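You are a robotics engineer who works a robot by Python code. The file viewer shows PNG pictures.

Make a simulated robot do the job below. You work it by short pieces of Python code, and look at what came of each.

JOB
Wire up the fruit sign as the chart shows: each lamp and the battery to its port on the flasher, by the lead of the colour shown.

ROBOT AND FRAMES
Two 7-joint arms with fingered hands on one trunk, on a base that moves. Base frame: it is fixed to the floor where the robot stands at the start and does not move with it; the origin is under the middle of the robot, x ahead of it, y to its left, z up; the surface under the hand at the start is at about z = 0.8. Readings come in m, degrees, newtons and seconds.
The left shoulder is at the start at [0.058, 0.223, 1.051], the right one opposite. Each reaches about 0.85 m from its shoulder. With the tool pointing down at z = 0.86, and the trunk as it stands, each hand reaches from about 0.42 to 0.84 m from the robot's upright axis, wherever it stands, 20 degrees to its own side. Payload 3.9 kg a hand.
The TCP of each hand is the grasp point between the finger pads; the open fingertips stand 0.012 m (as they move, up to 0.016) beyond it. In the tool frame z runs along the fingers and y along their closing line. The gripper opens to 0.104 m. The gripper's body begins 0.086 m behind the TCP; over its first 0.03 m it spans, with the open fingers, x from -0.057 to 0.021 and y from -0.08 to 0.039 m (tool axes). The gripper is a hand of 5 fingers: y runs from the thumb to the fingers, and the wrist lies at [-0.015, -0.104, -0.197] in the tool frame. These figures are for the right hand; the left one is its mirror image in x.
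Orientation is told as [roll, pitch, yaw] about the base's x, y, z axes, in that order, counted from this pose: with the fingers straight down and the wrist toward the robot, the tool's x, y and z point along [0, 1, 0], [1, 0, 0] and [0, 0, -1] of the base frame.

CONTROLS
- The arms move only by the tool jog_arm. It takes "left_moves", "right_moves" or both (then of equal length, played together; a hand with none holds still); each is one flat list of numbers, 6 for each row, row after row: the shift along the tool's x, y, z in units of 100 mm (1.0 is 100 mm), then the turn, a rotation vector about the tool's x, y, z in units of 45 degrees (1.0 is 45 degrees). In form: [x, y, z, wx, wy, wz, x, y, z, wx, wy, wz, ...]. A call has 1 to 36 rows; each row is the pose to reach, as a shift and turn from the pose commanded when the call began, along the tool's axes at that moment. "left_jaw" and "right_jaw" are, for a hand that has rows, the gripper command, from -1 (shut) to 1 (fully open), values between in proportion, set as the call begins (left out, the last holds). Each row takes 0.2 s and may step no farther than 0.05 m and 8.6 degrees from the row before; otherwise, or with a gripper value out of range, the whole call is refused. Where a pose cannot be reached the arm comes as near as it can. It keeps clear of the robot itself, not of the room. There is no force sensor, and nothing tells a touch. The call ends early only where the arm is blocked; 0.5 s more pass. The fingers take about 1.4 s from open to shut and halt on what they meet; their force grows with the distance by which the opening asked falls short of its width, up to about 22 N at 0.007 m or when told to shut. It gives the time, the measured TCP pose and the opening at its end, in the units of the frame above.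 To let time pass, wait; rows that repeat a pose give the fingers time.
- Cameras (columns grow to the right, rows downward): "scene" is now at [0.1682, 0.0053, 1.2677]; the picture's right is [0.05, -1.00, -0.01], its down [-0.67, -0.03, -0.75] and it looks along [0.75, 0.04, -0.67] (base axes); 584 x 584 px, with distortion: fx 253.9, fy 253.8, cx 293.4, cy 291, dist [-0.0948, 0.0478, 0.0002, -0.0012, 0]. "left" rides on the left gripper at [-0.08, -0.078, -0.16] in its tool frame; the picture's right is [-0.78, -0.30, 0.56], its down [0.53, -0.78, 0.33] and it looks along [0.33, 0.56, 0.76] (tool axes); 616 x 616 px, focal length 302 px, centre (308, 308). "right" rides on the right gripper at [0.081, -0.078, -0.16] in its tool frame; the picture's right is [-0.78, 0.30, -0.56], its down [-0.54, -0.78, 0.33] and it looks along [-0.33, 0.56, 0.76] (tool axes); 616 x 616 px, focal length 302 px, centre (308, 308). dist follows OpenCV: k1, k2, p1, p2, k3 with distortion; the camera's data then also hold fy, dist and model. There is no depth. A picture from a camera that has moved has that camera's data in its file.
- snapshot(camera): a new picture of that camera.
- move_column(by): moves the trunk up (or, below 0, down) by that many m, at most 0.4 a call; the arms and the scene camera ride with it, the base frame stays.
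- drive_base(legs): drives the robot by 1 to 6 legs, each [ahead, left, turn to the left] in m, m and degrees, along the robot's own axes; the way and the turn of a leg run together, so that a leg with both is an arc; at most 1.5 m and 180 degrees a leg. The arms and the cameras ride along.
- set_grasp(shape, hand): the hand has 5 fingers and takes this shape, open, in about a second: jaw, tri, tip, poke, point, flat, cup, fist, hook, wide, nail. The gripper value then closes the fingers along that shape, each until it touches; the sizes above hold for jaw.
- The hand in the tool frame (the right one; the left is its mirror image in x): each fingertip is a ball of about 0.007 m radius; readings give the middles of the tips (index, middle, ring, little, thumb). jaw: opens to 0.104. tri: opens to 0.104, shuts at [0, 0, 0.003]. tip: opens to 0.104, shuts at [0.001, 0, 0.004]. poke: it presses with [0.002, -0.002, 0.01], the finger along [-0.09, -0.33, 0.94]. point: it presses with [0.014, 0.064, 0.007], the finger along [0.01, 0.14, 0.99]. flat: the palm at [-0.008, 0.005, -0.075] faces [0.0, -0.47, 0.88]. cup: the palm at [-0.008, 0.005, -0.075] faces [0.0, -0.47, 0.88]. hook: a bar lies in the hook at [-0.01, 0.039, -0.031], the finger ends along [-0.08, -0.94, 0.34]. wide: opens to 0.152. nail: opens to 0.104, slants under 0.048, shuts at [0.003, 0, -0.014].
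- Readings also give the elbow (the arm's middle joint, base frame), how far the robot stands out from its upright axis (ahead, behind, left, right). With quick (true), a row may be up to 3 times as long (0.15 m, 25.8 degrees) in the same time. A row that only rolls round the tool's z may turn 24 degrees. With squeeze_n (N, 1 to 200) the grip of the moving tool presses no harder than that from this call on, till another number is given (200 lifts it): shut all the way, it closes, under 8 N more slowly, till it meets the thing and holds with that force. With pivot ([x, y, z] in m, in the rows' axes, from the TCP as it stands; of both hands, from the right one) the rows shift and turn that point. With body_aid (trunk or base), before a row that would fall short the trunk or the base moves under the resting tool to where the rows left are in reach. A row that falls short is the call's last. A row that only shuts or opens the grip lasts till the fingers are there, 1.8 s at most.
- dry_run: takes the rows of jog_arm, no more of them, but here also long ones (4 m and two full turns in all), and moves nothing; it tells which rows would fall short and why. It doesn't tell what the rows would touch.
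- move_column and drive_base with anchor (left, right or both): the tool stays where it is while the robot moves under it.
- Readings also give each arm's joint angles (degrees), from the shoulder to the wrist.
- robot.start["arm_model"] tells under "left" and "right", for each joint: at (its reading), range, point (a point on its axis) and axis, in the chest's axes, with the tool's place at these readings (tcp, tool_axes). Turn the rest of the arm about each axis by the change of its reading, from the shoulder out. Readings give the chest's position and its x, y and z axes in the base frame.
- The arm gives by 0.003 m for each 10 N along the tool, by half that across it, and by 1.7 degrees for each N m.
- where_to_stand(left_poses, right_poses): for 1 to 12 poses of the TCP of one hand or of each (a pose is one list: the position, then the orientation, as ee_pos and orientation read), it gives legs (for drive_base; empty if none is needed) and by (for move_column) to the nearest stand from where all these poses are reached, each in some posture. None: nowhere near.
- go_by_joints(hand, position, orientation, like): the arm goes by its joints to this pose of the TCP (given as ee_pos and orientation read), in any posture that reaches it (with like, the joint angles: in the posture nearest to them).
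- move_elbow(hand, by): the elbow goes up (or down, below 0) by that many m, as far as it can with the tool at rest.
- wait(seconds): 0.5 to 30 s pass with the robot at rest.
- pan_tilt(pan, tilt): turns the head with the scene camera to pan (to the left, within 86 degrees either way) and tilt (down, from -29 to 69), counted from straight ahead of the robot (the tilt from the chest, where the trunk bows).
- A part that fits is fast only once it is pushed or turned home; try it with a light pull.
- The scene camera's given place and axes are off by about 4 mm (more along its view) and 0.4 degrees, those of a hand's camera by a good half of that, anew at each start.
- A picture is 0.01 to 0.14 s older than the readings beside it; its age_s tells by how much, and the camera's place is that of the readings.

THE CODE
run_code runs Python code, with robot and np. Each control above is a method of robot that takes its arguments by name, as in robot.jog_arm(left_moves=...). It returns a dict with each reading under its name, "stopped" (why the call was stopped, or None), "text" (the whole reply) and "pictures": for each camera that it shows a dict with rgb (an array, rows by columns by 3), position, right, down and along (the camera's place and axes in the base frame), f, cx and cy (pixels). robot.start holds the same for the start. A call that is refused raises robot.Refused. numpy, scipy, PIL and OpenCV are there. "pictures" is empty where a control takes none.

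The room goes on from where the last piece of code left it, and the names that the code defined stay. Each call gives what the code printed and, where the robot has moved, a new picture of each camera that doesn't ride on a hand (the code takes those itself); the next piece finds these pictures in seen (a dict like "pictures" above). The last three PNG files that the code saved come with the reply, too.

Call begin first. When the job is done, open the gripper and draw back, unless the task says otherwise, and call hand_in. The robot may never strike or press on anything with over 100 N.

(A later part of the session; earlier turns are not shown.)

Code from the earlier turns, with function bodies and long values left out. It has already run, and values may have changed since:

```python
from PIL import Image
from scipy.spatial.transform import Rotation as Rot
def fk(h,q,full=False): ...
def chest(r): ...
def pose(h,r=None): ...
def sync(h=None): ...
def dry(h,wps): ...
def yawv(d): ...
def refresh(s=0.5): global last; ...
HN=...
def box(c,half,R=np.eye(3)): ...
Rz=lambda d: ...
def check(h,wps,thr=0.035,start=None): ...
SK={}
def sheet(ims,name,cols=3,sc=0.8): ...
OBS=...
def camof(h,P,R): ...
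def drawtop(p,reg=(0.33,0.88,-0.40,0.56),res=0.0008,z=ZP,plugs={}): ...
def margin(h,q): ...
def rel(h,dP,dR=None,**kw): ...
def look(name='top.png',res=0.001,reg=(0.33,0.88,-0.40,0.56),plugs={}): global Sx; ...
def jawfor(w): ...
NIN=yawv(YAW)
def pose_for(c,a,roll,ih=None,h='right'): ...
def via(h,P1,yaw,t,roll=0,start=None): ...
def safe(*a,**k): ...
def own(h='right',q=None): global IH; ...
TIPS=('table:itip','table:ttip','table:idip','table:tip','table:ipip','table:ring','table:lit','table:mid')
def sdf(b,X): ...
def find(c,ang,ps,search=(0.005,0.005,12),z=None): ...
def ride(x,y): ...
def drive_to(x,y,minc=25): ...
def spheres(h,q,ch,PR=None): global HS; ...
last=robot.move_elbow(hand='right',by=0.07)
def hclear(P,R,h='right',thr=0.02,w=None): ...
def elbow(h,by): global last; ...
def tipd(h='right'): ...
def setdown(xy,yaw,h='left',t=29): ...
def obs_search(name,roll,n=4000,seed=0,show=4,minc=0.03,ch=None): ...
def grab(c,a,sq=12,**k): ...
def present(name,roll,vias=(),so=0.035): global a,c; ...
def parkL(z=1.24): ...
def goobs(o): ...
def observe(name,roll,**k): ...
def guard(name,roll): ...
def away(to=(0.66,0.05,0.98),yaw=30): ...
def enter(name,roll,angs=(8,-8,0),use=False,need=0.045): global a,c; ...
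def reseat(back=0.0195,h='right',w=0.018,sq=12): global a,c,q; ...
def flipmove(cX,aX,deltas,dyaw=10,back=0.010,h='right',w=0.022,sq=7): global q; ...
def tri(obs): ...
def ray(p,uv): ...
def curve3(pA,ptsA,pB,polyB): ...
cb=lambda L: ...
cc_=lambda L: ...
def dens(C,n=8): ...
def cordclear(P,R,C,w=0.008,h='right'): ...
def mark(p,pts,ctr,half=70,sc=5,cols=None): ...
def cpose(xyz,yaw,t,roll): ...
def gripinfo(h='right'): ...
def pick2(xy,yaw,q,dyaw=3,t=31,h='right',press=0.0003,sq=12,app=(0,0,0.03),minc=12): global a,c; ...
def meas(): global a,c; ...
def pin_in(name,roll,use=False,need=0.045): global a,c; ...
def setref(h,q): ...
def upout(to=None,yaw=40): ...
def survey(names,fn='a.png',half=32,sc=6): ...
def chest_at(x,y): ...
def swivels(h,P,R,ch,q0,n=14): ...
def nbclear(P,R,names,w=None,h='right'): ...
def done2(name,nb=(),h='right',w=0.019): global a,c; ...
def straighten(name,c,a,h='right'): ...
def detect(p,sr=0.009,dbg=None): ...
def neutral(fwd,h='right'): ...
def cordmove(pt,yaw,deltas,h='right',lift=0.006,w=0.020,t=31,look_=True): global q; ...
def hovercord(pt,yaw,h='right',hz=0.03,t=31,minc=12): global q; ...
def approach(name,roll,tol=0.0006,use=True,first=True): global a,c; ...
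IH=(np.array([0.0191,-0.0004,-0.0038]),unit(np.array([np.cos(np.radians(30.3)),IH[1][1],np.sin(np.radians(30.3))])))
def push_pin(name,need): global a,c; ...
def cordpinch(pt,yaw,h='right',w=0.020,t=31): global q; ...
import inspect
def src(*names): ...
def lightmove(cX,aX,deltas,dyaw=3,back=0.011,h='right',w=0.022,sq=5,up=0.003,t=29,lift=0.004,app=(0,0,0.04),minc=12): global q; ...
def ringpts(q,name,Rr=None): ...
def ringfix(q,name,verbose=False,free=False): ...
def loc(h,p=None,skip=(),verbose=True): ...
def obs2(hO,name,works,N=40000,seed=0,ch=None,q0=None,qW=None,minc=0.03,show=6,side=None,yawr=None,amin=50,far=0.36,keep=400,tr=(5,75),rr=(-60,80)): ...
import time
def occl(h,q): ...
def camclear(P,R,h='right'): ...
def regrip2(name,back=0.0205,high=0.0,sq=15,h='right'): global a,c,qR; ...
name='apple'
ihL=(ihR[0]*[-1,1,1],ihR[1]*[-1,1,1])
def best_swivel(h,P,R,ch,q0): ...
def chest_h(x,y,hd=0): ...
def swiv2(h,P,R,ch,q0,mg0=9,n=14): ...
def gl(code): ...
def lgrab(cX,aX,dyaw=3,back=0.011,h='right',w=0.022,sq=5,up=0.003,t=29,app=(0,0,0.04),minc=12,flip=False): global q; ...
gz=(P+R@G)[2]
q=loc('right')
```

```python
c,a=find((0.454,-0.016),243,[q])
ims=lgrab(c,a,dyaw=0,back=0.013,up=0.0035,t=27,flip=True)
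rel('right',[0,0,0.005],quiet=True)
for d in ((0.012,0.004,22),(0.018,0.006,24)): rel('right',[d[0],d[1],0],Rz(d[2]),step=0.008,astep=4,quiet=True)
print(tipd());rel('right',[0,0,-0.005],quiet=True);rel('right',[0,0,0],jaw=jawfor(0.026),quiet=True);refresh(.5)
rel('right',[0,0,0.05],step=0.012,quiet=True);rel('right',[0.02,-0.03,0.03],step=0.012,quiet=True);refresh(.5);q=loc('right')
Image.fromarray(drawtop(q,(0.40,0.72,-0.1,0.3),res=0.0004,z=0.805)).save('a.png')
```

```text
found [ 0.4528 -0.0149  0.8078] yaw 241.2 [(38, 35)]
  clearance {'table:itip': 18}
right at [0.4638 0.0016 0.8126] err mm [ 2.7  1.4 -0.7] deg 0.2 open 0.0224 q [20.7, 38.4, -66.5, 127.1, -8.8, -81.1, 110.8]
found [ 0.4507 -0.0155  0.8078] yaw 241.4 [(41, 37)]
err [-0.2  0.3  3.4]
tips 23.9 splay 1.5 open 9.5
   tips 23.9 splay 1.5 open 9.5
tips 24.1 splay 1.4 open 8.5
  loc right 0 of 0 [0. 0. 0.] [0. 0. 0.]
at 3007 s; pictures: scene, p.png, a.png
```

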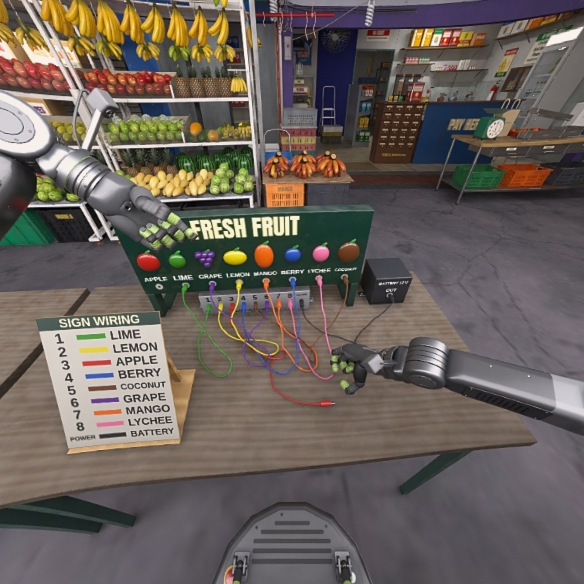

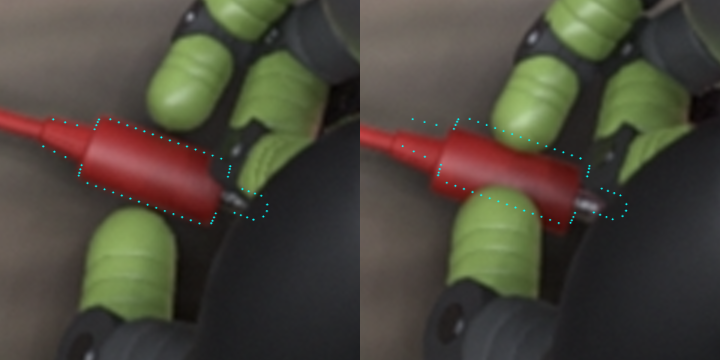

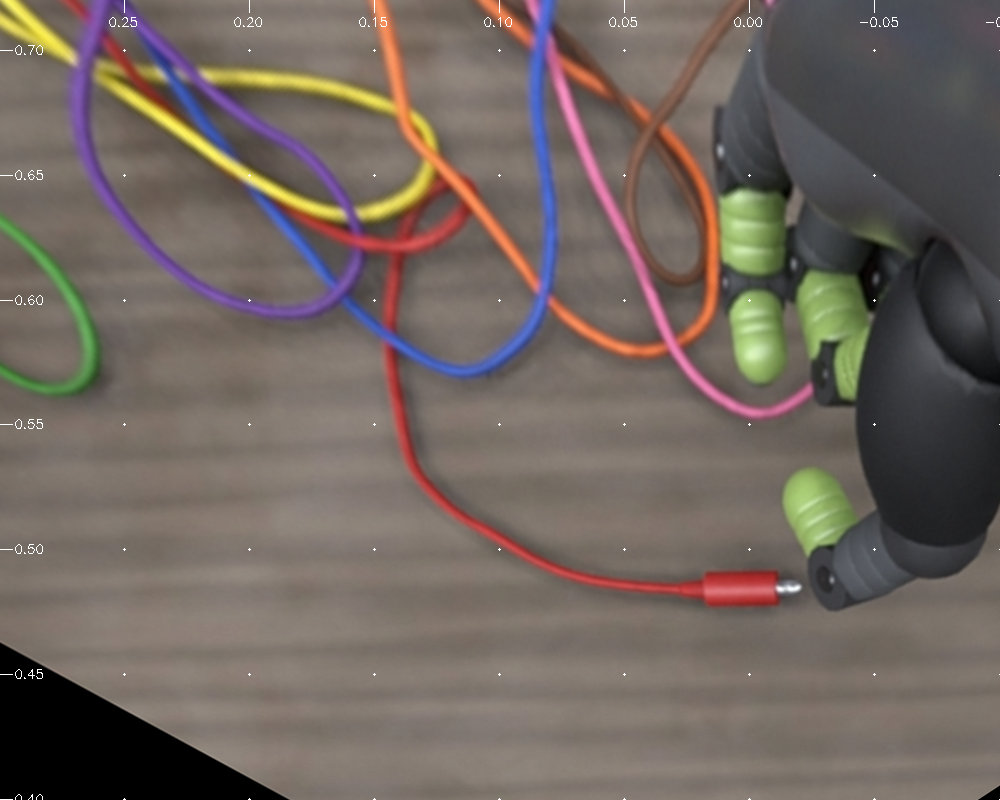

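```python
cR,aR=find((0.484,-0.011),-89,[q])
safe('right',via('right',[0.58,-0.26,1.0],70,32,20),step=0.03)
def Lp(xyz,yw,ro,ih=None): return pose_for(np.array(xyz,float),yawv(yw),ro,ih or ihL,'left')
WL=[((0.484,-0.011,0.808),-89,0),((0.49,0.04,0.84),-72,0),((0.52,0.15,0.85),-45,0),((0.60,0.21,0.90),-28,-10),((0.68,0.28,0.98),-12,-25),((0.71,0.39,1.0),0,-35),((0.73,0.48,0.97),4,-35),((0.753,0.488,0.938),4,-35),((0.788,0.4907,0.936),4,-35)]
def elb(h,qq,ch): return ch[0]+ch[1]@fk(h,qq,True)[2][3]
def allsw(h,P,R,ch,q0,n=12):
    o=[]
    for k,qq in swivels(h,P,R,ch,np.array(q0,float),n=n):
        X,r_,n_=spheres(h,qq,ch,(P,R));d=min((sdf(OBS[kk],X[12:])-r_[12:]).min() for kk in('chart','strut','strut2'))
        o.append((k,round(d*1e3),round(margin(h,qq)),np.round(elb(h,qq,ch),2).tolist(),np.round(qq).astype(int).tolist()))
    return o
ch=chest(last);print(ch[0])
for xyz,yw,ro in WL:
    P,R=Lp(xyz,yw,ro);print(xyz,yw,ro,hclear(P,R,'left',0.04,0.012))
    for x in [x for x in allsw('left',P,R,ch,[70,50,-80,95,75,-60,120 if yw>-60 else 50],n=10) if x[1]>15 and x[2]>3][::2]: print('     ',x)
```

```text
found [ 0.4844 -0.0111  0.8078] yaw 271.0 [(50, 47)]
right at [ 0.582  -0.2611  0.9988] err mm [ 2.  -1.1 -1.2] deg 0.3 open 0.0266 q [70.2, 76.2, -70.0, 98.9, 92.2, -58.3, 54.6]
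[0.0858 0.0905 1.2111]
(0.484, -0.011, 0.808) -89 0 {'table:ring': 1, 'table:lit': 1}
      (-7, 64, 5, [0.45, 0.35, 1.14], [81, 10, -131, 107, 5, -57, 157])
      (-5, 55, 13, [0.42, 0.39, 1.08], [69, 18, -116, 107, 5, -59, 139])
      (-3, 59, 17, [0.38, 0.42, 1.02], [55, 22, -100, 107, 4, -60, 122])
      (-1, 76, 18, [0.32, 0.42, 0.97], [40, 23, -83, 107, 2, -61, 105])
      (1, 97, 14, [0.27, 0.4, 0.93], [26, 19, -67, 107, 1, -61, 88])
      (3, 124, 7, [0.21, 0.36, 0.9], [13, 12, -51, 107, -1, -61, 70])
(0.49, 0.04, 0.84) -72 0 {'table:ring': 33, 'table:lit': 33}
      (-7, 67, 10, [0.44, 0.38, 1.14], [81, 15, -127, 117, 11, -76, 162])
      (-5, 60, 18, [0.41, 0.42, 1.08], [67, 23, -112, 117, 6, -78, 146])
      (-3, 67, 21, [0.36, 0.44, 1.02], [51, 26, -95, 117, 1, -79, 130])
      (-1, 87, 21, [0.31, 0.43, 0.96], [36, 26, -79, 117, -4, -79, 115])
      (1, 118, 16, [0.24, 0.41, 0.92], [21, 21, -63, 117, -9, -77, 99])
      (3, 148, 7, [0.18, 0.37, 0.89], [8, 12, -48, 117, -14, -73, 82])
(0.52, 0.15, 0.85) -45 0 {}
      (0, 74, 7, [0.4, 0.45, 1.1], [71, 29, -115, 122, 12, -94, 165])
      (2, 79, 19, [0.36, 0.47, 1.04], [56, 33, -99, 122, 4, -96, 151])
      (4, 93, 19, [0.31, 0.47, 0.99], [40, 33, -82, 122, -4, -96, 137])
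      (6, 95, 21, [0.26, 0.45, 0.95], [25, 29, -66, 122, -12, -94, 122])
      (8, 95, 17, [0.2, 0.42, 0.91], [12, 22, -50, 122, -20, -90, 108])
      (10, 95, 5, [0.14, 0.36, 0.89], [1, 10, -37, 122, -27, -83, 92])
(0.6, 0.21, 0.9) -28 -10 {}
      (-1, 60, 5, [0.4, 0.49, 1.16], [81, 37, -108, 116, 34, -86, 167])
      (1, 60, 16, [0.37, 0.5, 1.1], [66, 39, -90, 116, 27, -92, 156])
      (3, 60, 18, [0.34, 0.49, 1.04], [51, 37, -72, 116, 19, -97, 144])
      (5, 60, 14, [0.31, 0.46, 0.99], [37, 31, -55, 116, 9, -101, 130])
      (7, 60, 13, [0.27, 0.42, 0.94], [26, 22, -41, 116, -2, -102, 115])
      (9, 60, 5, [0.24, 0.36, 0.91], [18, 10, -28, 116, -13, -100, 100])
(0.68, 0.28, 0.98) -12 -25 {'chart:palm2': 18, 'chart:cuff': 30}
      (-4, 18, 4, [0.38, 0.51, 1.28], [107, 40, -122, 104, 65, -64, 168])
      (-2, 18, 10, [0.38, 0.52, 1.22], [93, 44, -103, 104, 59, -75, 162])
      (0, 18, 17, [0.37, 0.53, 1.16], [79, 45, -83, 104, 52, -84, 155])
      (2, 18, 22, [0.36, 0.51, 1.11], [64, 42, -64, 104, 44, -93, 148])
      (4, 18, 14, [0.35, 0.49, 1.05], [52, 35, -46, 104, 34, -101, 138])
      (6, 18, 8, [0.34, 0.44, 1.0], [43, 25, -31, 104, 21, -107, 125])
      (8, 18, 5, [0.33, 0.38, 0.97], [37, 14, -18, 104, 6, -110, 111])
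(0.71, 0.39, 1.0) 0 -35 {'chart:palm2': 25, 'chart:cuff': 32, 'strut:palm2': 30}
      (-6, 25, 9, [0.35, 0.54, 1.31], [119, 46, -138, 94, 83, -49, 160])
      (-4, 25, 14, [0.34, 0.56, 1.26], [107, 53, -118, 94, 75, -60, 158])
      (-2, 25, 18, [0.33, 0.57, 1.21], [92, 55, -98, 94, 68, -69, 154])
      (0, 25, 22, [0.33, 0.57, 1.17], [78, 55, -77, 94, 62, -77, 150])
      (2, 25, 27, [0.33, 0.55, 1.12], [64, 51, -56, 94, 54, -86, 145])
      (4, 25, 21, [0.33, 0.53, 1.07], [52, 44, -37, 94, 44, -94, 138])
      (6, 24, 13, [0.33, 0.48, 1.02], [45, 34, -21, 94, 32, -102, 127])
      (8, 16, 7, [0.34, 0.43, 0.99], [41, 21, -6, 94, 17, -108, 115])
(0.73, 0.48, 0.97) 4 -35 {'chart:wrist': 33, 'chart:cuff': 35}
      (-6, 33, 7, [0.34, 0.55, 1.29], [115, 50, -140, 83, 88, -44, 149])
      (-4, 33, 25, [0.33, 0.57, 1.24], [103, 56, -120, 83, 79, -54, 147])
      (-2, 33, 27, [0.32, 0.58, 1.2], [89, 58, -99, 83, 71, -62, 145])
      (0, 31, 31, [0.31, 0.58, 1.16], [75, 58, -77, 83, 64, -69, 141])
      (2, 25, 35, [0.31, 0.57, 1.12], [62, 55, -56, 83, 56, -77, 137])
(0.753, 0.488, 0.938) 4 -35 {'chart:wrist': 25}
      (-6, 25, 6, [0.36, 0.53, 1.27], [109, 45, -141, 74, 94, -39, 144])
      (-4, 24, 26, [0.35, 0.55, 1.23], [99, 51, -121, 74, 82, -48, 144])
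      (-2, 17, 31, [0.34, 0.56, 1.19], [86, 54, -100, 74, 72, -57, 141])
(0.788, 0.4907, 0.936) 4 -35 {'sign:itip': 13, 'sign:ttip': 14, 'lamps:tmcp': 19, 'lamps:tbase': 26, 'legL:itip': 14, 'legL:idip': 14}
      (-6, 42, 6, [0.39, 0.51, 1.26], [104, 39, -141, 61, 105, -38, 134])
      (-4, 32, 26, [0.38, 0.53, 1.22], [96, 45, -121, 61, 90, -47, 136])
      (-2, 22, 37, [0.37, 0.54, 1.19], [86, 47, -100, 61, 77, -55, 135])
at 3010 s; pictures: scene
```

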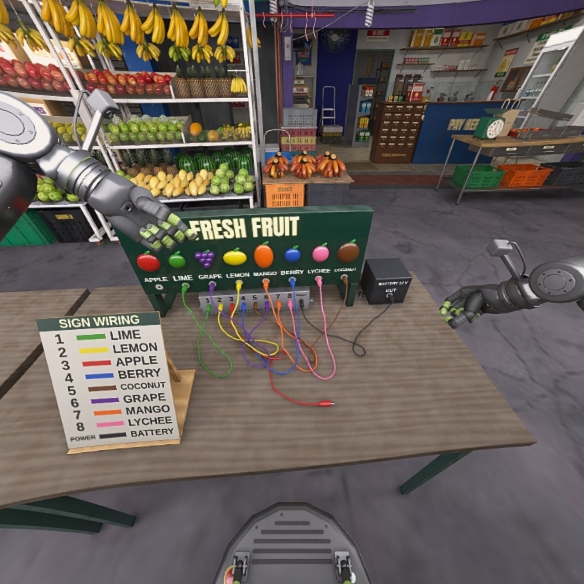

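```python
def armclear(h='left'):
    X,r_,n_=spheres(h,last[h+'_joint angles'],chest(last),pose(h));o={}
    for k in ('chart','strut','strut2'):
        d=sdf(OBS[k],X)-r_;i=d.argmin();o[k+':'+n_[i]]=round(d[i]*1e3)
    return o,'elbow',last[h+'_elbow'],last[h+'_joint angles']
w=[Lp((0.69,0.30,1.10),-12,-25)]
print(check('left',w),dry('left',w))
safe('left',w,step=0.025,minc=25);print(armclear())
```

```text
({}, np.float64(0.0), array([ 87.,  45., -73., 101.,  61., -96., 146.])) every row is in reach
left fingertips at the last pose, as now bent (base frame): [[0.673, 0.325, 1.093], [0.644, 0.318, 1.124], [0.625, 0.319, 1.124], [0.613, 0.32, 1.124], [0.664, 0.288, 1.112]]
left at [0.6731 0.3009 1.0917] err mm [-0.4  1.3  2.3] deg 0.3 open 0.0288 q [86.3, 45.6, -71.7, 101.9, 60.7, -96.5, 145.8]
({'chart:palm': 59, 'strut:palm': 86, 'strut2:fore': 165}, 'elbow', [0.3743, 0.5285, 1.1959], [86.3, 45.6, -71.7, 101.9, 60.7, -96.5, 145.8])
at 3012 s; pictures: scene
```

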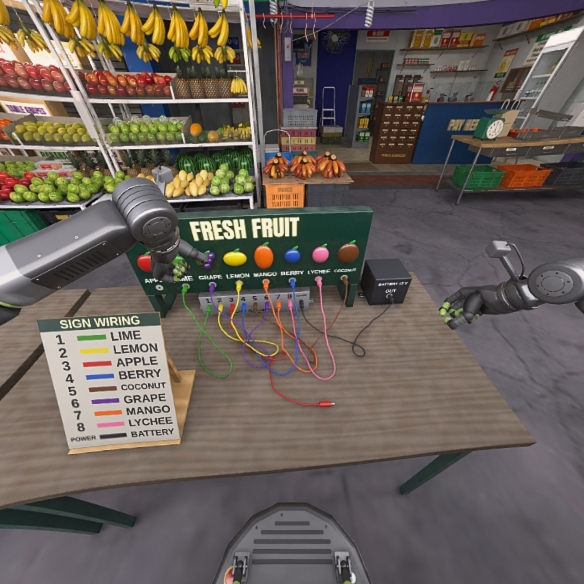

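```python
elbow('left',0.09);sync()
for xyz,yw,ro in (((0.725,0.40,1.03),0,-35),((0.745,0.485,0.99),4,-35),((0.762,0.489,0.95),4,-35)):
    w=[Lp(xyz,yw,ro)];safe('left',w,step=0.015,minc=20,allow=('legL:itip','legL:idip','sign:itip','sign:ttip'));print(armclear())
refresh(.5);qL=loc('left');sheet([qL['rgb']],'b.png',1,1.3)
```

```text
elbow [0.3615, 0.5314, 1.2911] [111.6, 46.0, -104.6, 101.5, 75.0, -79.9, 152.3] None {}
left at [0.7103 0.3941 1.0197] err mm [ 1.3 -0.3 -0.6] deg 0.2 open 0.0288 q [102.0, 53.6, -106.3, 90.6, 75.3, -66.7, 151.3]
({'chart:palm2': 50, 'strut:palm2': 62, 'strut2:palm': 112}, 'elbow', [0.3392, 0.5601, 1.25], [102.0, 53.6, -106.3, 90.6, 75.3, -66.7, 151.3])
left at [0.7284 0.4789 0.98  ] err mm [-1.   0.6 -0.3] deg 0.2 open 0.0288 q [96.1, 56.7, -105.3, 79.7, 75.8, -60.7, 142.6]
({'chart:cuff': 56, 'strut:palm2': 94, 'strut2:palm2': 76}, 'elbow', [0.3263, 0.571, 1.2255], [96.1, 56.7, -105.3, 79.7, 75.8, -60.7, 142.6])
  clearance {'chart:fore': 31}
left at [0.7464 0.4809 0.9411] err mm [-0.  -1.4  0.8] deg 0.1 open 0.0288 q [91.6, 52.3, -106.9, 72.1, 76.6, -54.9, 141.1]
({'chart:fore': 32, 'strut:wrist': 77, 'strut2:fore': 71}, 'elbow', [0.3457, 0.5587, 1.2102], [91.6, 52.3, -106.9, 72.1, 76.6, -54.9, 141.1])
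  loc left 1 of 1 [ 1.3  0.3 -0.1] [-0.01  0.02  0.  ]
at 3020 s; pictures: scene, b.png
```

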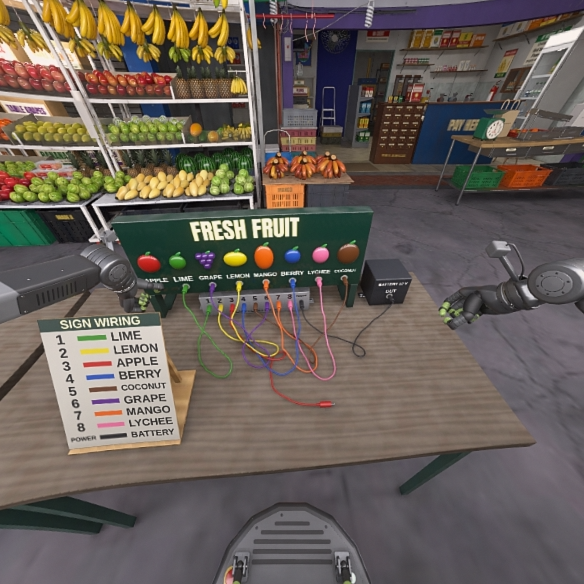

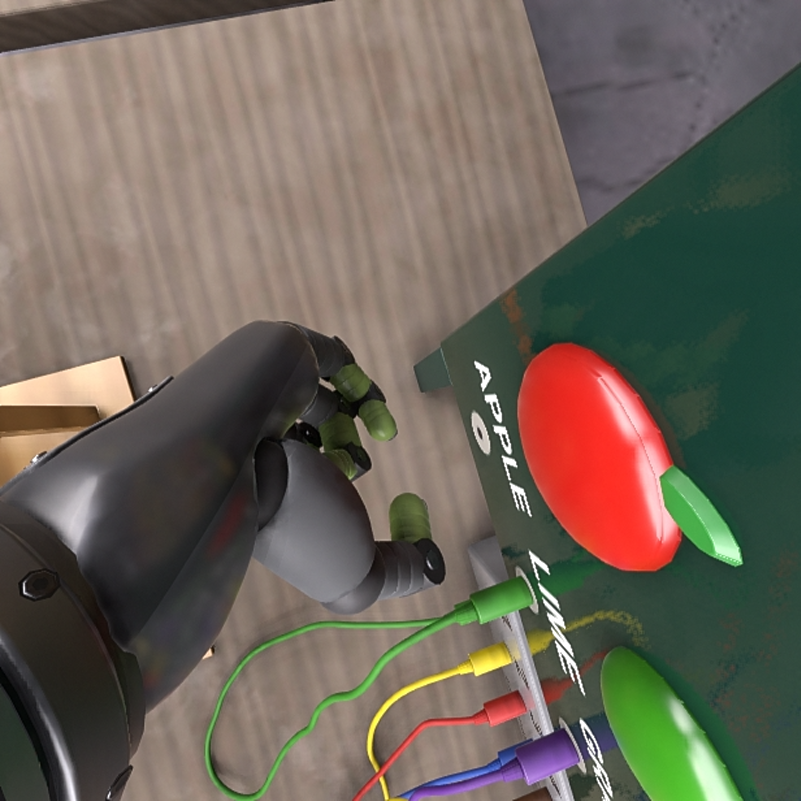

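```python
ch=chest(last)
for ro in (-42,-48,-54):
    for dep in (-0.012,0.010):
        P,R=pose_for(SK[name]+NIN*(dep-0.01),NIN,ro,ihL,'left');C=camof('left',P,R)['position']
        ln=C+np.linspace(0,.93,40)[:,None]*(SK[name]-C)
        print(ro,dep,'los lamp %.0f'%(sdf(OBS['lamps'],ln).min()*1e3),camclear(P,R,'left'),hclear(P,R,'left',0.02,0.012),[x[:3]+(x[3][2],) for x in allsw('left',P,R,ch,last['left_joint angles'],n=4) if x[2]>3])
ROLL=-48
P,R=pose_for(SK[name]-NIN*0.008,NIN,ROLL,ihL,'left');works=[(P,R),(P-NIN*0.02+[0,0,0.02],R)]+[(SK[name]+dR@(P+NIN*0.008-SK[name]),dR@R) for an in (8,-8) for dR in [Rot.from_rotvec(NIN*np.radians(an)).as_matrix()]]
oR=obs2('right',name,works,side=(40,88),amin=55,far=0.36,yawr=(20,150),rr=(-80,60),q0=[60,15,-60,70,60,-70,70])
```

```text
-42 -0.012 los lamp 12 {'sign': 39, 'lamps': 75} {} [(-3, 31, 12, 1.25), (-2, 28, 22, 1.23), (-1, 23, 32, 1.22), (0, 17, 38, 1.2), (1, 12, 38, 1.18), (2, 6, 40, 1.16), (3, 0, 41, 1.14), (4, -5, 43, 1.12)]
-42 0.01 los lamp 5 {'sign': 17, 'lamps': 65} {'sign:itip': 13, 'sign:ttip': 15, 'lamps:tmcp': 18, 'legL:itip': 14, 'legL:idip': 15} [(-4, 41, 5, 1.26), (-3, 36, 14, 1.24), (-2, 32, 23, 1.23), (-1, 27, 33, 1.21), (0, 22, 43, 1.19), (1, 17, 43, 1.18), (2, 12, 43, 1.16), (3, 5, 42, 1.14), (4, -2, 41, 1.12)]
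-48 -0.012 los lamp 16 {'sign': 43, 'lamps': 79} {} [(-4, 29, 7, 1.26), (-3, 27, 16, 1.24), (-2, 23, 25, 1.22), (-1, 18, 35, 1.21), (0, 13, 44, 1.19), (1, 7, 44, 1.17), (2, 2, 44, 1.15), (3, -3, 45, 1.14), (4, -9, 46, 1.12)]
-48 0.01 los lamp 9 {'sign': 23, 'lamps': 69} {'sign:itip': 13, 'sign:ttip': 15, 'lamps:tmcp': 18, 'legL:itip': 13, 'legL:idip': 15} [(-4, 35, 9, 1.24), (-3, 31, 18, 1.23), (-2, 26, 27, 1.22), (-1, 22, 37, 1.2), (0, 17, 44, 1.18), (1, 12, 44, 1.17), (2, 7, 44, 1.15), (3, 1, 43, 1.13), (4, -5, 41, 1.12)]
-54 -0.012 los lamp 20 {'sign': 48, 'lamps': 84} {} [(-4, 23, 11, 1.24), (-3, 20, 20, 1.23), (-2, 16, 30, 1.21), (-1, 11, 40, 1.2), (0, 6, 49, 1.18), (1, 1, 49, 1.16), (2, -4, 49, 1.15), (3, -9, 47, 1.13), (4, -14, 45, 1.11)]
-54 0.01 los lamp 16 {'sign': 28, 'lamps': 75} {'sign:itip': 13, 'sign:ttip': 15, 'lamps:tmcp': 18, 'legL:itip': 13, 'legL:idip': 15} [(-4, 28, 14, 1.23), (-3, 24, 23, 1.22), (-2, 19, 33, 1.2), (-1, 15, 43, 1.19), (0, 10, 44, 1.17), (1, 6, 44, 1.16), (2, 2, 43, 1.14), (3, -4, 42, 1.13), (4, -10, 40, 1.11)]
  camera places 2341
  cands 12138 401 {'ik': 400}
at 3020 s; pictures: none, as the robot has not moved
```

```python
s_=inspect.getsource(obs2).replace(">0.62: continue",">reach: continue").replace("keep=400,","keep=400,reach=0.575,")
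exec(s_)
pts=fk('right',np.array(last['right_joint angles']),True)[2];print(HN[15],np.linalg.norm(pts[3]-pts[1]),np.linalg.norm(pts[5]-pts[3]))
ROLL=-42
P,R=pose_for(SK[name]-NIN*0.008,NIN,ROLL,ihL,'left');works=[(P,R),(P-NIN*0.02+[0,0,0.02],R)]+[(SK[name]+dR@(P+NIN*0.008-SK[name]),dR@R) for an in (8,-8) for dR in [Rot.from_rotvec(NIN*np.radians(an)).as_matrix()]]
for bx,by in ((0.19,0.12),(0.19,0.20)):
    ch=chest_h(bx,by,-0.9);print('BASE',bx,by)
    for dep in (-0.012,0.010):
        P,R=pose_for(SK[name]+NIN*(dep-0.01),NIN,ROLL,ihL,'left');print([x[:3]+(x[3][2],) for x in allsw('left',P,R,ch,last['left_joint angles'],n=4) if x[2]>3])
    oR=obs2('right',name,works,N=15000,ch=ch,side=(40,88),amin=55,far=0.40,yawr=(20,150),rr=(-80,60),q0=[60,15,-60,70,60,-70,70],keep=200)
```

```text
wrist 0.3282487405902717 0.30315476135300073
BASE 0.19 0.12
[(-3, 35, 8, 1.27), (-2, 32, 17, 1.25), (-1, 28, 19, 1.23), (0, 22, 20, 1.21), (1, 17, 22, 1.19), (2, 11, 23, 1.17), (3, 6, 25, 1.15), (4, 0, 27, 1.14)]
[(-3, 47, 9, 1.27), (-2, 41, 19, 1.25), (-1, 35, 22, 1.23), (0, 29, 23, 1.21), (1, 24, 25, 1.19), (2, 16, 26, 1.17), (3, 8, 28, 1.15), (4, -1, 30, 1.13)]
  camera places 735
  obs 0.341 [0.652 0.209 0.865] [109.  53.  25.] C [0.676 0.131 1.044] stereo 90 los 13 clear 43 [75. 76.] [ 47.  14. -57.  75.  74. -57.  49.]
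  obs 0.367 [0.651 0.236 0.878] [101.  51.  17.] C [0.639 0.156 1.057] stereo 87 los 11 clear 59 [105. 129.] [ 45.  15. -60.  85.  57. -49.  65.]
  obs 0.371 [0.679 0.217 0.85 ] [102.  48.   5.] C [0.631 0.14  1.024] stereo 87 los 14 clear 32 [ 91. 125.] [ 42.  16. -60.  81.  53. -40.  52.]
  obs 0.371 [0.654 0.224 0.853] [104.  54.  14.] C [0.636 0.135 1.027] stereo 87 los 14 clear 32 [102. 117.] [ 41.  16. -58.  82.  62. -44.  53.]
  cands 3417 201 {'ik': 196}
BASE 0.19 0.2
[(0, 25, 6, 1.21), (1, 19, 8, 1.19), (2, 13, 10, 1.16), (3, 5, 13, 1.14), (4, -5, 15, 1.12)]
[(-2, 48, 5, 1.25), (-1, 41, 7, 1.23), (0, 34, 9, 1.21), (1, 24, 11, 1.18), (2, 14, 13, 1.16), (3, 4, 16, 1.14), (4, -6, 18, 1.12)]
  camera places 735
  obs 0.290 [0.652 0.261 0.89 ] [116.  61.  37.] C [0.72  0.18  1.055] stereo 86 los 12 clear 36 [113.  77.] [ 49.  12. -50.  66.  85. -72.  43.]
  obs 0.294 [0.64  0.272 0.878] [120.  65.  32.] C [0.704 0.178 1.038] stereo 89 los 13 clear 45 [141.  66.] [ 46.  12. -50.  67.  87. -68.  38.]
  obs 0.295 [0.66  0.297 0.923] [98. 62. 48.] C [0.731 0.202 1.08 ] stereo 81 los 9 clear 33 [ 96. 184.] [ 49.  11. -50.  76.  74. -70.  77.]
  obs 0.302 [0.651 0.335 0.866] [89. 62. 30.] C [0.654 0.23  1.032] stereo 86 los 11 clear 36 [ 92. 179.] [ 39.  12. -58.  85.  49. -47.  87.]
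  obs 0.317 [0.643 0.275 0.863] [112.  58.  23.] C [0.665 0.184 1.034] stereo 89 los 12 clear 36 [144.  80.] [ 44.  17. -55.  77.  80. -54.  41.]
  obs 0.319 [0.628 0.338 0.879] [94. 61. 31.] C [0.643 0.236 1.046] stereo 83 los 9 clear 49 [124. 139.] [ 41.  13. -59.  88.  54. -50.  84.]
  cands 3417 103 {'ik': 97}
at 3020 s; pictures: none, as the robot has not moved
```

```python
ch=chest_h(0.185,0.15,-0.9)
for dep in (-0.012,0.010):
    P,R=pose_for(SK[name]+NIN*(dep-0.01),NIN,ROLL,ihL,'left');print([x[:3]+(x[3][2],) for x in allsw('left',P,R,ch,last['left_joint angles'],n=4) if x[2]>3])
OBS['cords']=box([0.70,0.2,0.82],[0.12,0.25,0.025],Rz(4))
t0=time.time()
oR=obs2('right',name,works,N=30000,ch=ch,side=(25,85),amin=45,far=0.38,yawr=(10,150),rr=(-90,20),tr=(20,85),q0=[55,15,-55,70,70,-70,70],keep=700,show=10,reach=0.585,seed=3)
del OBS['cords'];print(time.time()-t0)
```

```text
[(-3, 35, 8, 1.27), (-2, 34, 12, 1.25), (-1, 29, 13, 1.23), (0, 23, 15, 1.21), (1, 17, 17, 1.19), (2, 11, 19, 1.17), (3, 5, 21, 1.15), (4, -1, 23, 1.13)]
[(-3, 50, 9, 1.27), (-2, 43, 15, 1.25), (-1, 37, 17, 1.23), (0, 31, 18, 1.21), (1, 23, 20, 1.19), (2, 15, 22, 1.17), (3, 6, 24, 1.15), (4, -4, 26, 1.12)]
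  camera places 1047
  obs 0.333 [0.608 0.278 0.917] [103.  67.  45.] C [0.675 0.173 1.069] stereo 84 los 10 clear 38 [ 98. 121.] [ 44.  12. -53.  85.  72. -63.  81.]
  obs 0.336 [0.626 0.274 0.907] [98. 63. 40.] C [0.675 0.173 1.069] stereo 84 los 10 clear 33 [ 94. 148.] [ 44.  13. -55.  85.  67. -60.  80.]
  obs 0.352 [0.623 0.29  0.897] [99. 54. 27.] C [0.638 0.208 1.075] stereo 80 los 7 clear 30 [136. 114.] [ 46.  12. -60.  87.  57. -57.  76.]
  obs 0.355 [0.589 0.286 0.912] [92. 62. 44.] C [0.639 0.184 1.072] stereo 83 los 9 clear 37 [ 75. 128.] [ 40.  13. -55.  95.  57. -63.  97.]
  obs 0.365 [0.587 0.283 0.896] [91. 50. 33.] C [0.613 0.212 1.077] stereo 79 los 7 clear 32 [78. 74.] [ 45.  14. -62.  96.  50. -65.  93.]
  obs 0.376 [0.592 0.295 0.928] [113.  71.  30.] C [0.639 0.178 1.079] stereo 82 los 8 clear 46 [210. 105.] [ 41.  12. -54.  87.  75. -55.  64.]
  obs 0.378 [0.64  0.285 0.914] [83. 63. 32.] C [0.639 0.178 1.079] stereo 82 los 8 clear 39 [109. 234.] [ 38.  12. -54.  95.  40. -56. 101.]
  obs 0.383 [0.688 0.291 0.883] [98. 36. -6.] C [0.597 0.246 1.051] stereo 81 los 8 clear 33 [150. 160.] [ 52.  11. -73.  85.  25. -44.  79.]
  obs 0.388 [0.634 0.302 0.927] [97. 70. 27.] C [0.639 0.178 1.079] stereo 82 los 8 clear 45 [180. 202.] [ 39.  12. -54.  90.  55. -47.  82.]
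  obs 0.431 [0.671 0.265 0.9  ] [85. 50. -4.] C [0.577 0.202 1.06 ] stereo 83 los 9 clear 41 [113. 232.] [ 43.  17. -67.  97.  10. -46. 100.]
  cands 6063 339 {'ik': 329}
24.51493740081787
at 3020 s; pictures: none, as the robot has not moved
```

```python
for xyz,yw,ro in (((0.745,0.485,0.99),4,-35),((0.725,0.39,1.03),0,-35),((0.69,0.27,1.0),-12,-22),((0.61,0.20,0.92),-28,-10),((0.53,0.13,0.88),-48,0),((0.49,0.04,0.87),-72,0),((0.484,0.005,0.86),-92,0)):
    w=[Lp(xyz,yw,ro)];safe('left',w,step=0.02,minc=20,quiet=True);print(xyz,armclear())
refresh(.5);q=loc('left');Image.fromarray(drawtop(q,(0.40,0.72,-0.1,0.3),res=0.0004,z=0.805)).save('a.png')
```

```text
(0.745, 0.485, 0.99) ({'chart:cuff': 56, 'strut:palm2': 92, 'strut2:palm2': 76}, 'elbow', [0.3288, 0.5714, 1.225], [95.8, 56.3, -105.5, 79.4, 75.4, -60.7, 143.4])
(0.725, 0.39, 1.03) ({'chart:palm2': 49, 'strut:palm2': 60, 'strut2:palm': 119}, 'elbow', [0.3435, 0.5613, 1.2418], [99.4, 52.8, -103.6, 90.8, 73.6, -68.1, 152.4])
  clearance {'chart:palm2': 21}
(0.69, 0.27, 1.0) ({'chart:palm2': 34, 'strut:palm': 57, 'strut2:fore': 184}, 'elbow', [0.3897, 0.5087, 1.2454], [97.5, 40.7, -106.9, 102.1, 59.7, -76.1, 163.0])
(0.61, 0.2, 0.92) ({'chart:palm': 71, 'strut:palm': 98, 'strut2:fore': 123}, 'elbow', [0.4006, 0.4842, 1.159], [79.2, 35.4, -101.7, 114.8, 35.3, -88.6, 163.2])
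(0.53, 0.13, 0.88) ({'chart:fore': 78, 'strut:fore': 107, 'strut2:fore': 108}, 'elbow', [0.3898, 0.4588, 1.0877], [65.5, 30.5, -104.0, 123.3, 11.2, -95.2, 153.6])
(0.49, 0.04, 0.87) ({'chart:fore': 66, 'strut:fore': 82, 'strut2:fore': 116}, 'elbow', [0.4061, 0.422, 1.0879], [67.1, 23.6, -108.4, 120.5, 8.3, -80.9, 142.9])
(0.484, 0.005, 0.86) ({'chart:fore': 72, 'strut:fore': 87, 'strut2:fore': 116}, 'elbow', [0.4156, 0.4284, 1.1179], [72.1, 24.3, -112.8, 114.8, 9.0, -57.2, 132.2])
  loc left 0 of 0 [0. 0. 0.] [0. 0. 0.]
at 3031 s; pictures: scene, a.png
```

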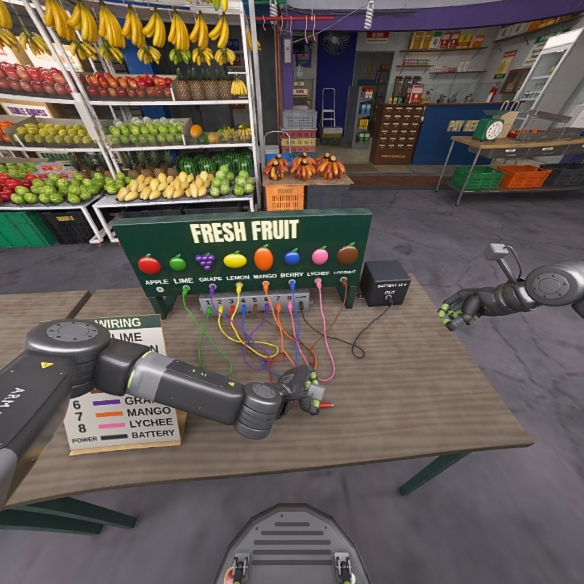

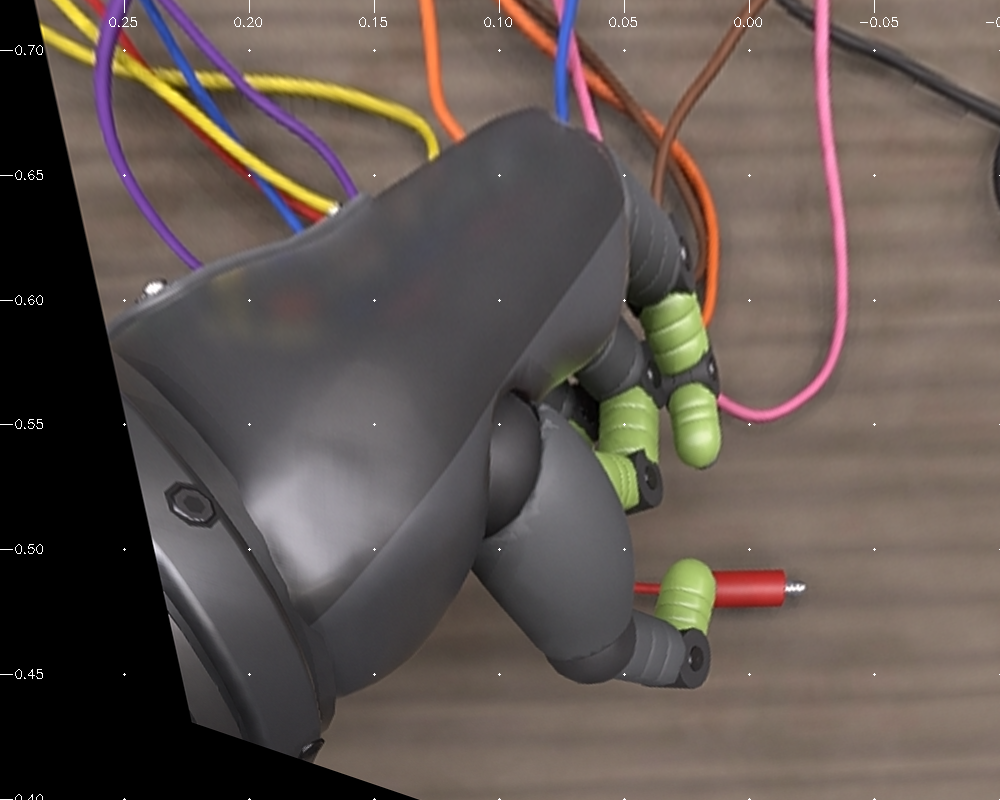

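```python
pick2((0.484,-0.013),-89,q,h='left',sq=8,press=0.0008)
print(armclear())
```

```text
found [ 0.4839 -0.0117  0.8078] yaw 271.2 [(39, 37)]
  clearance {'table:itip': 12, 'table:palm': 30}
left at [0.4834 0.0033 0.8085] err mm [ 0.1 -0.8  0.8] deg 0.2 open 0.0288 q [67.7, 19.3, -113.8, 107.9, 6.2, -57.4, 133.5]
  plug [ 0.4837 -0.011   0.8078] 270.8 [(38, 38)] n 0
  plug [ 0.4827 -0.012   0.8078] 270.7 [(46, 44)] n 0
  tool err before closing [0.2 1.3 0.7]
  refit [ 0.4816 -0.0116  0.8078] 267.4 [(38, 36)] (array([-0.0212, -0.0005, -0.003 ]), array([-0.8582, -0.0063,  0.5133]))
  tool err closed [0.5 1.2 0.7] tips 24.5 splay -0.9 open 9.1
  own [(38, 38)] shift mm 0.2 deg 1.1 tips 24.1 splay -2.3 open 9.2
back 21.7 above 0.4 open 9.2 [-0.0212 -0.0009 -0.0028]
({'chart:fore': 60, 'strut:fore': 74, 'strut2:fore': 125}, 'elbow', [0.4091, 0.406, 1.0811], [67.0, 19.9, -113.3, 108.3, 5.8, -57.2, 132.5])
at 3038 s; pictures: scene, p.png
```

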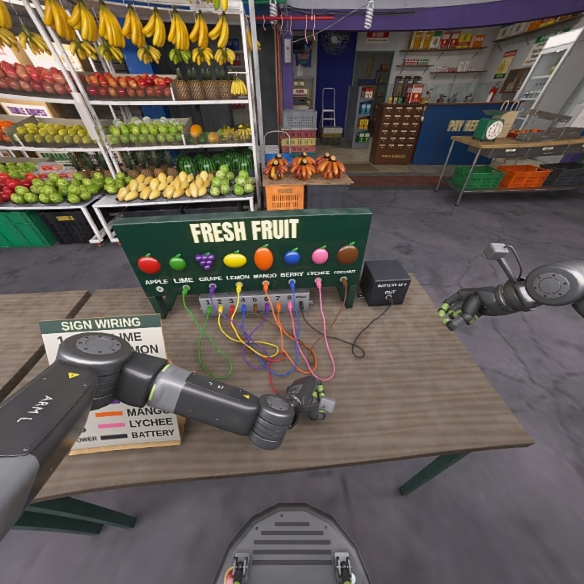

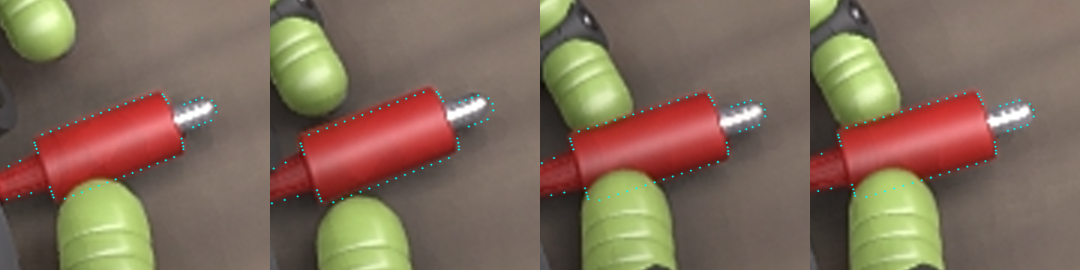

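```python
def carryL(ws,step=0.012):
    ims=[]
    for xyz,yw,ro in ws:
        safe('left',[Lp(xyz,yw,ro,IH)],fresh=False,step=step,astep=5,minc=18,allow=TIPS,quiet=True);ims.append(own('left'));print(xyz,gripinfo('left'),armclear())
    sheet(ims,'p.png',4,0.6)
carryL((((0.49,0.05,0.845),-72,0),((0.51,0.14,0.86),-52,0),((0.55,0.20,0.87),-38,-4)))
look(res=0.0006,reg=(0.40,0.86,-0.1,0.6))
```

```text
clearance {'table:ring': 19}
  own [(37, 37)] shift mm 0.1 deg 0.3 tips 24.1 splay -2.3 open 9.2
(0.49, 0.05, 0.845) back 21.6 above 0.4 open 9.2 ({'chart:fore': 66, 'strut:fore': 88, 'strut2:fore': 116}, 'elbow', [0.3992, 0.4297, 1.0753], [64.2, 24.6, -109.8, 118.1, 5.1, -79.3, 143.7])
  own [(37, 37)] shift mm 0.4 deg 1.5 tips 25.2 splay -0.6 open 9.2
(0.51, 0.14, 0.86) back 21.4 above 1.3 open 9.2 ({'chart:fore': 82, 'strut:fore': 121, 'strut2:fore': 112}, 'elbow', [0.3748, 0.4732, 1.0761], [61.9, 32.8, -106.0, 124.1, 6.2, -93.1, 152.6])
  own [(37, 37)] shift mm 0.2 deg 0.8 tips 25.2 splay -0.6 open 9.2
(0.55, 0.2, 0.87) back 21.5 above 1.3 open 9.2 ({'chart:palm': 55, 'strut:palm': 97, 'strut2:fore': 118}, 'elbow', [0.3642, 0.4998, 1.0887], [62.7, 39.1, -99.1, 121.9, 14.8, -92.3, 155.1])
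at 3043 s; pictures: scene, p.png, top.png
```

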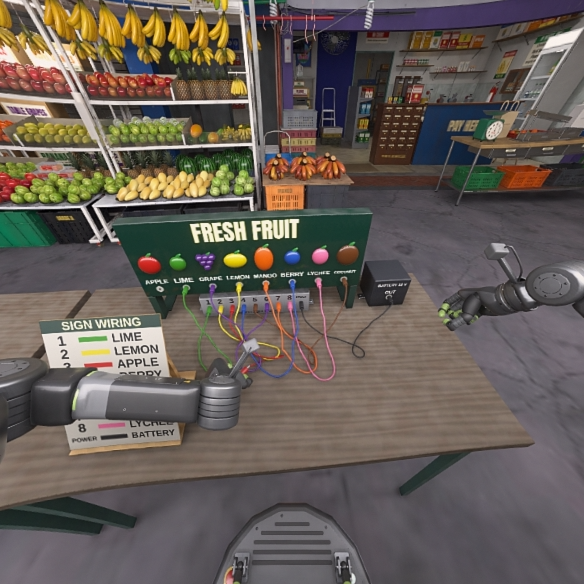

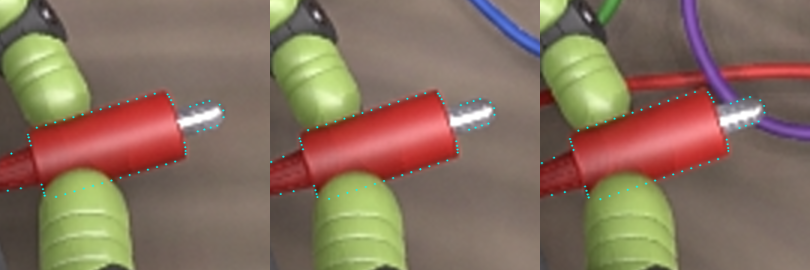

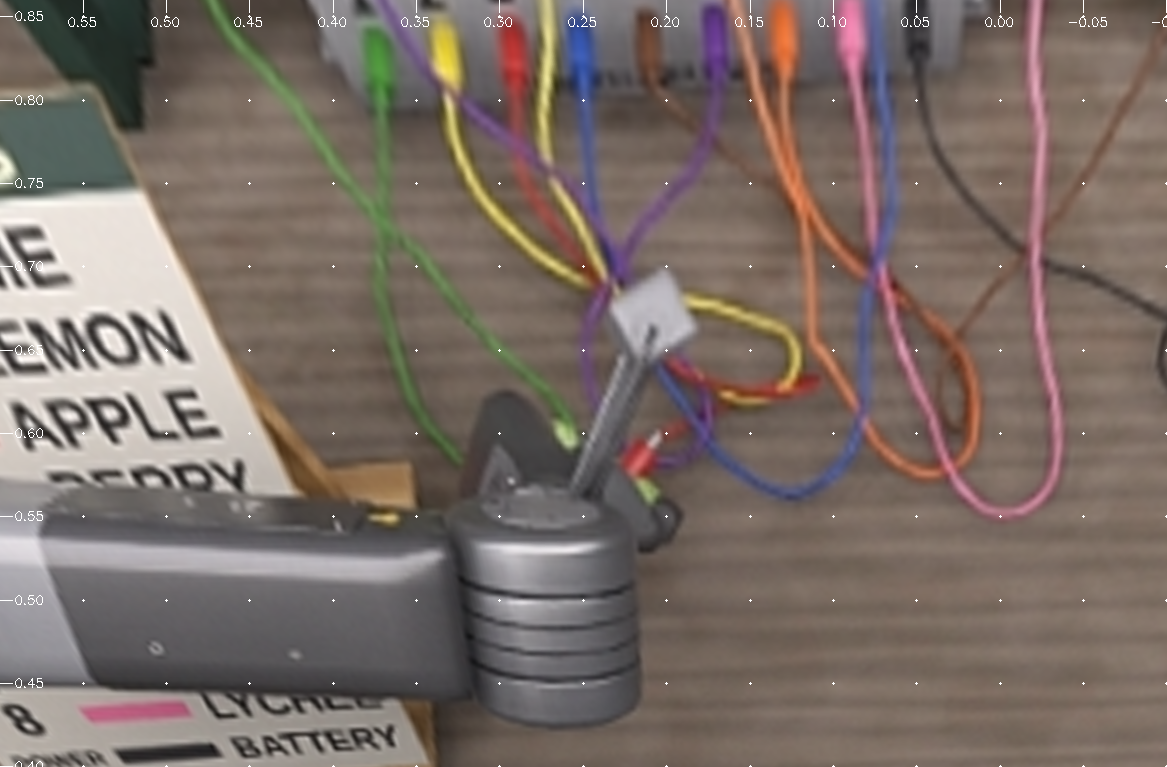

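```python
carryL((((0.565,0.165,0.91),-30,-10),))
print(ride(0.185,0.15))
drive_to(0.185,0.15);sync()
im=own('left');print(gripinfo('left'),armclear());q=loc('left');sheet([q['rgb']],'b.png',1,1.4)
```

```text
own [(37, 35)] shift mm 0.5 deg 0.5 tips 25.0 splay 0.9 open 9.6
(0.565, 0.165, 0.91) back 21.9 above 0.7 open 9.6 ({'chart:fore': 81, 'strut:fore': 105, 'strut2:fore': 108}, 'elbow', [0.391, 0.4657, 1.0933], [65.2, 32.2, -90.5, 119.8, 26.8, -99.8, 158.5])
{'l:chart:fore': 15, 'l:strut:fore': 33, 'l:strut2:fore': 27}
Traceback (most recent call last):
  File "code421", line 3, in <module>
    drive_to(0.185,0.15);sync()
    ~~~~~~~~^^^^^^^^^^^^
  File "code87", line 13, in drive_to
    if any(v<minc for v in c_.values()): raise Halt('ride too close %s'%c_)
                                         ^^^^^^^^^^^^^^^^^^^^^^^^^^^^^^^^^^
Halt: ride too close {'l:chart:fore': 15, 'l:strut:fore': 33, 'l:strut2:fore': 27}
at 3045 s; pictures: scene, p.png
```

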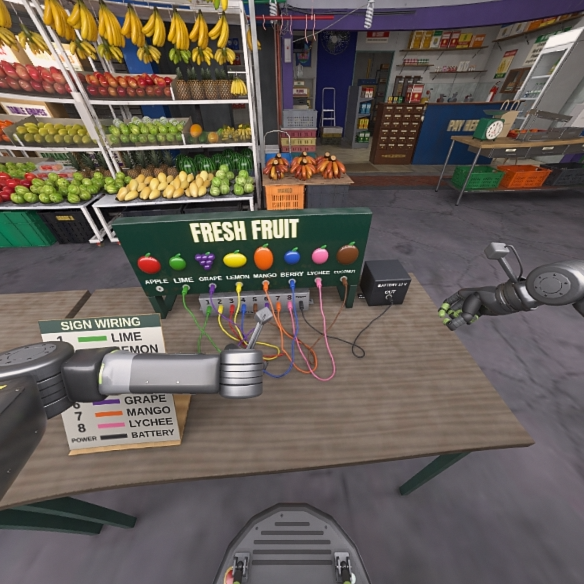

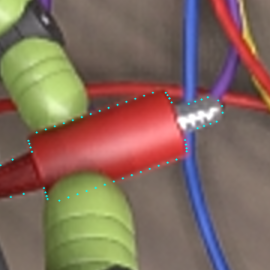

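```python
carryL((((0.60,0.19,0.95),-24,-18),((0.635,0.205,0.99),-18,-26)))
print(ride(0.185,0.15))
elbow('left',0.04);sync();print(ride(0.185,0.15))
q=loc('left');sheet([q['rgb']],'b.png',1,1.4);print(tipd('left'))
```

```text
own [(37, 34)] shift mm 0.2 deg 0.9 tips 25.0 splay 0.9 open 9.6
(0.6, 0.19, 0.95) back 21.9 above 0.6 open 9.6 ({'chart:palm': 70, 'strut:fore': 102, 'strut2:fore': 112}, 'elbow', [0.3849, 0.49, 1.1155], [68.0, 36.9, -82.0, 117.1, 38.4, -95.4, 156.2])
  own [(37, 37)] shift mm 0.1 deg 0.0 tips 25.0 splay 0.9 open 9.6
(0.635, 0.205, 0.99) back 22.0 above 0.5 open 9.6 ({'chart:palm': 61, 'strut:palm': 92, 'strut2:fore': 117}, 'elbow', [0.3833, 0.499, 1.1333], [71.5, 38.6, -75.0, 111.4, 48.9, -92.6, 154.8])
{'l:chart:fore': 35}
elbow [0.3921, 0.5017, 1.1643] [79.0, 39.7, -84.5, 111.5, 52.6, -87.4, 159.1] None {}
{}
  loc left 0 of 0 [0. 0. 0.] [0. 0. 0.]
tips 23.3 splay 0.1 open 9.5
at 3049 s; pictures: scene, p.png, b.png
```

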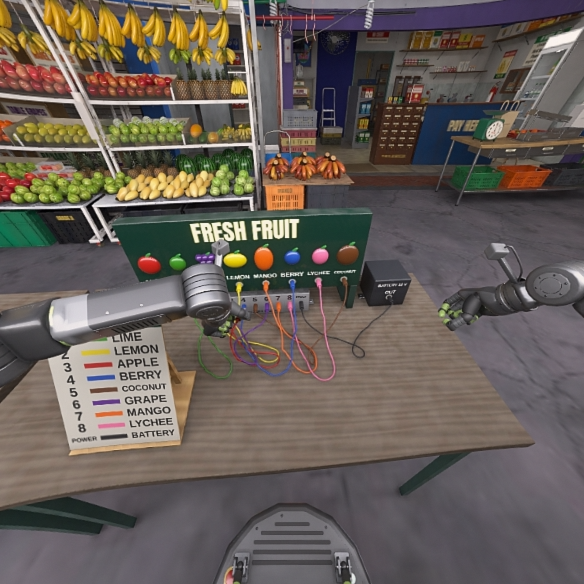

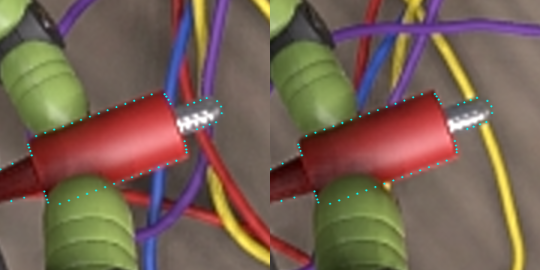

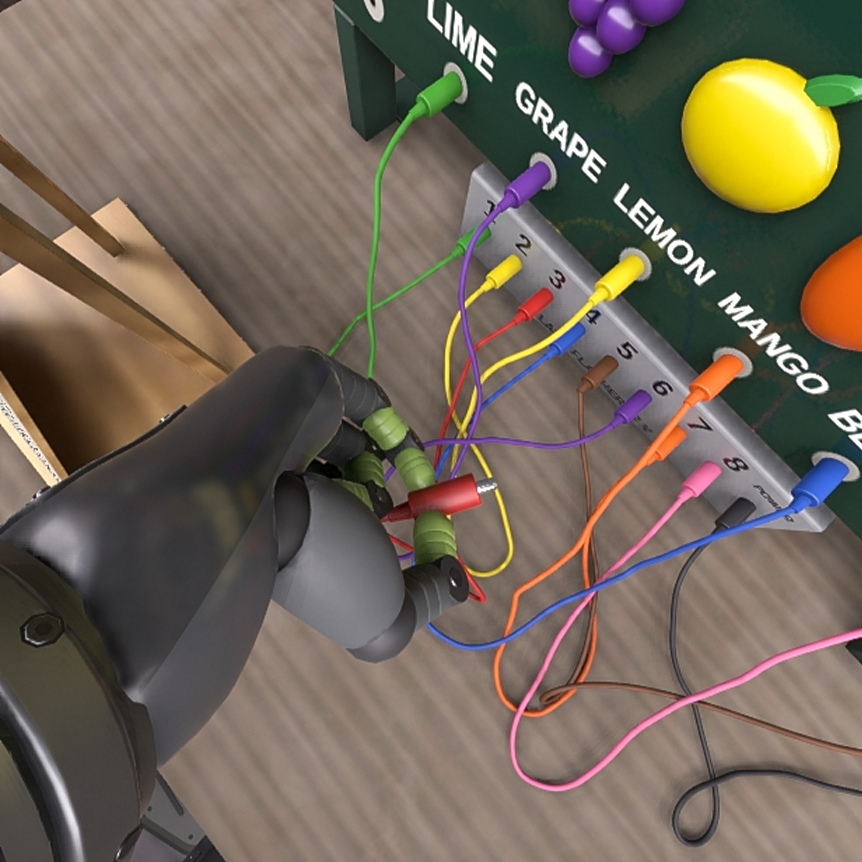

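```python
drive_to(0.185,0.15);sync()
im=own('left');print(gripinfo('left'),armclear())
w=via('right',[0.56,0.0,0.98],100,55,30);print(check('right',w))
safe('right',w,step=0.025,minc=30);refresh(.5);qq=loc('right');sheet([qq['rgb']],'b.png',1,1.4)
```

```text
base [0.1862, 0.1467, -0.9] None {'chart:palm2': 45} {}
  own [(36, 33)] shift mm 0.7 deg 2.3 tips 24.6 splay -1.4 open 9.1
back 22.0 above -0.1 open 9.1 ({'chart:palm2': 45, 'strut:palm2': 71, 'strut2:fore': 80}, 'elbow', [0.4625, 0.5614, 1.1658], [79.0, 39.8, -84.4, 111.5, 52.7, -87.4, 159.0])
({}, np.float64(0.0), array([ 62.,  67., -73., 113., 106., -48.,  53.]))
right at [0.559  0.0008 0.9805] err mm [-1.   0.8  0.5] deg 0.4 open 0.0266 q [61.3, 67.3, -72.8, 113.8, 105.3, -47.9, 54.0]
  loc right 1 of 1 [-0.5  0.6 -0. ] [-0.03 -0.03 -0.04]
at 3053 s; pictures: scene, b.png
```

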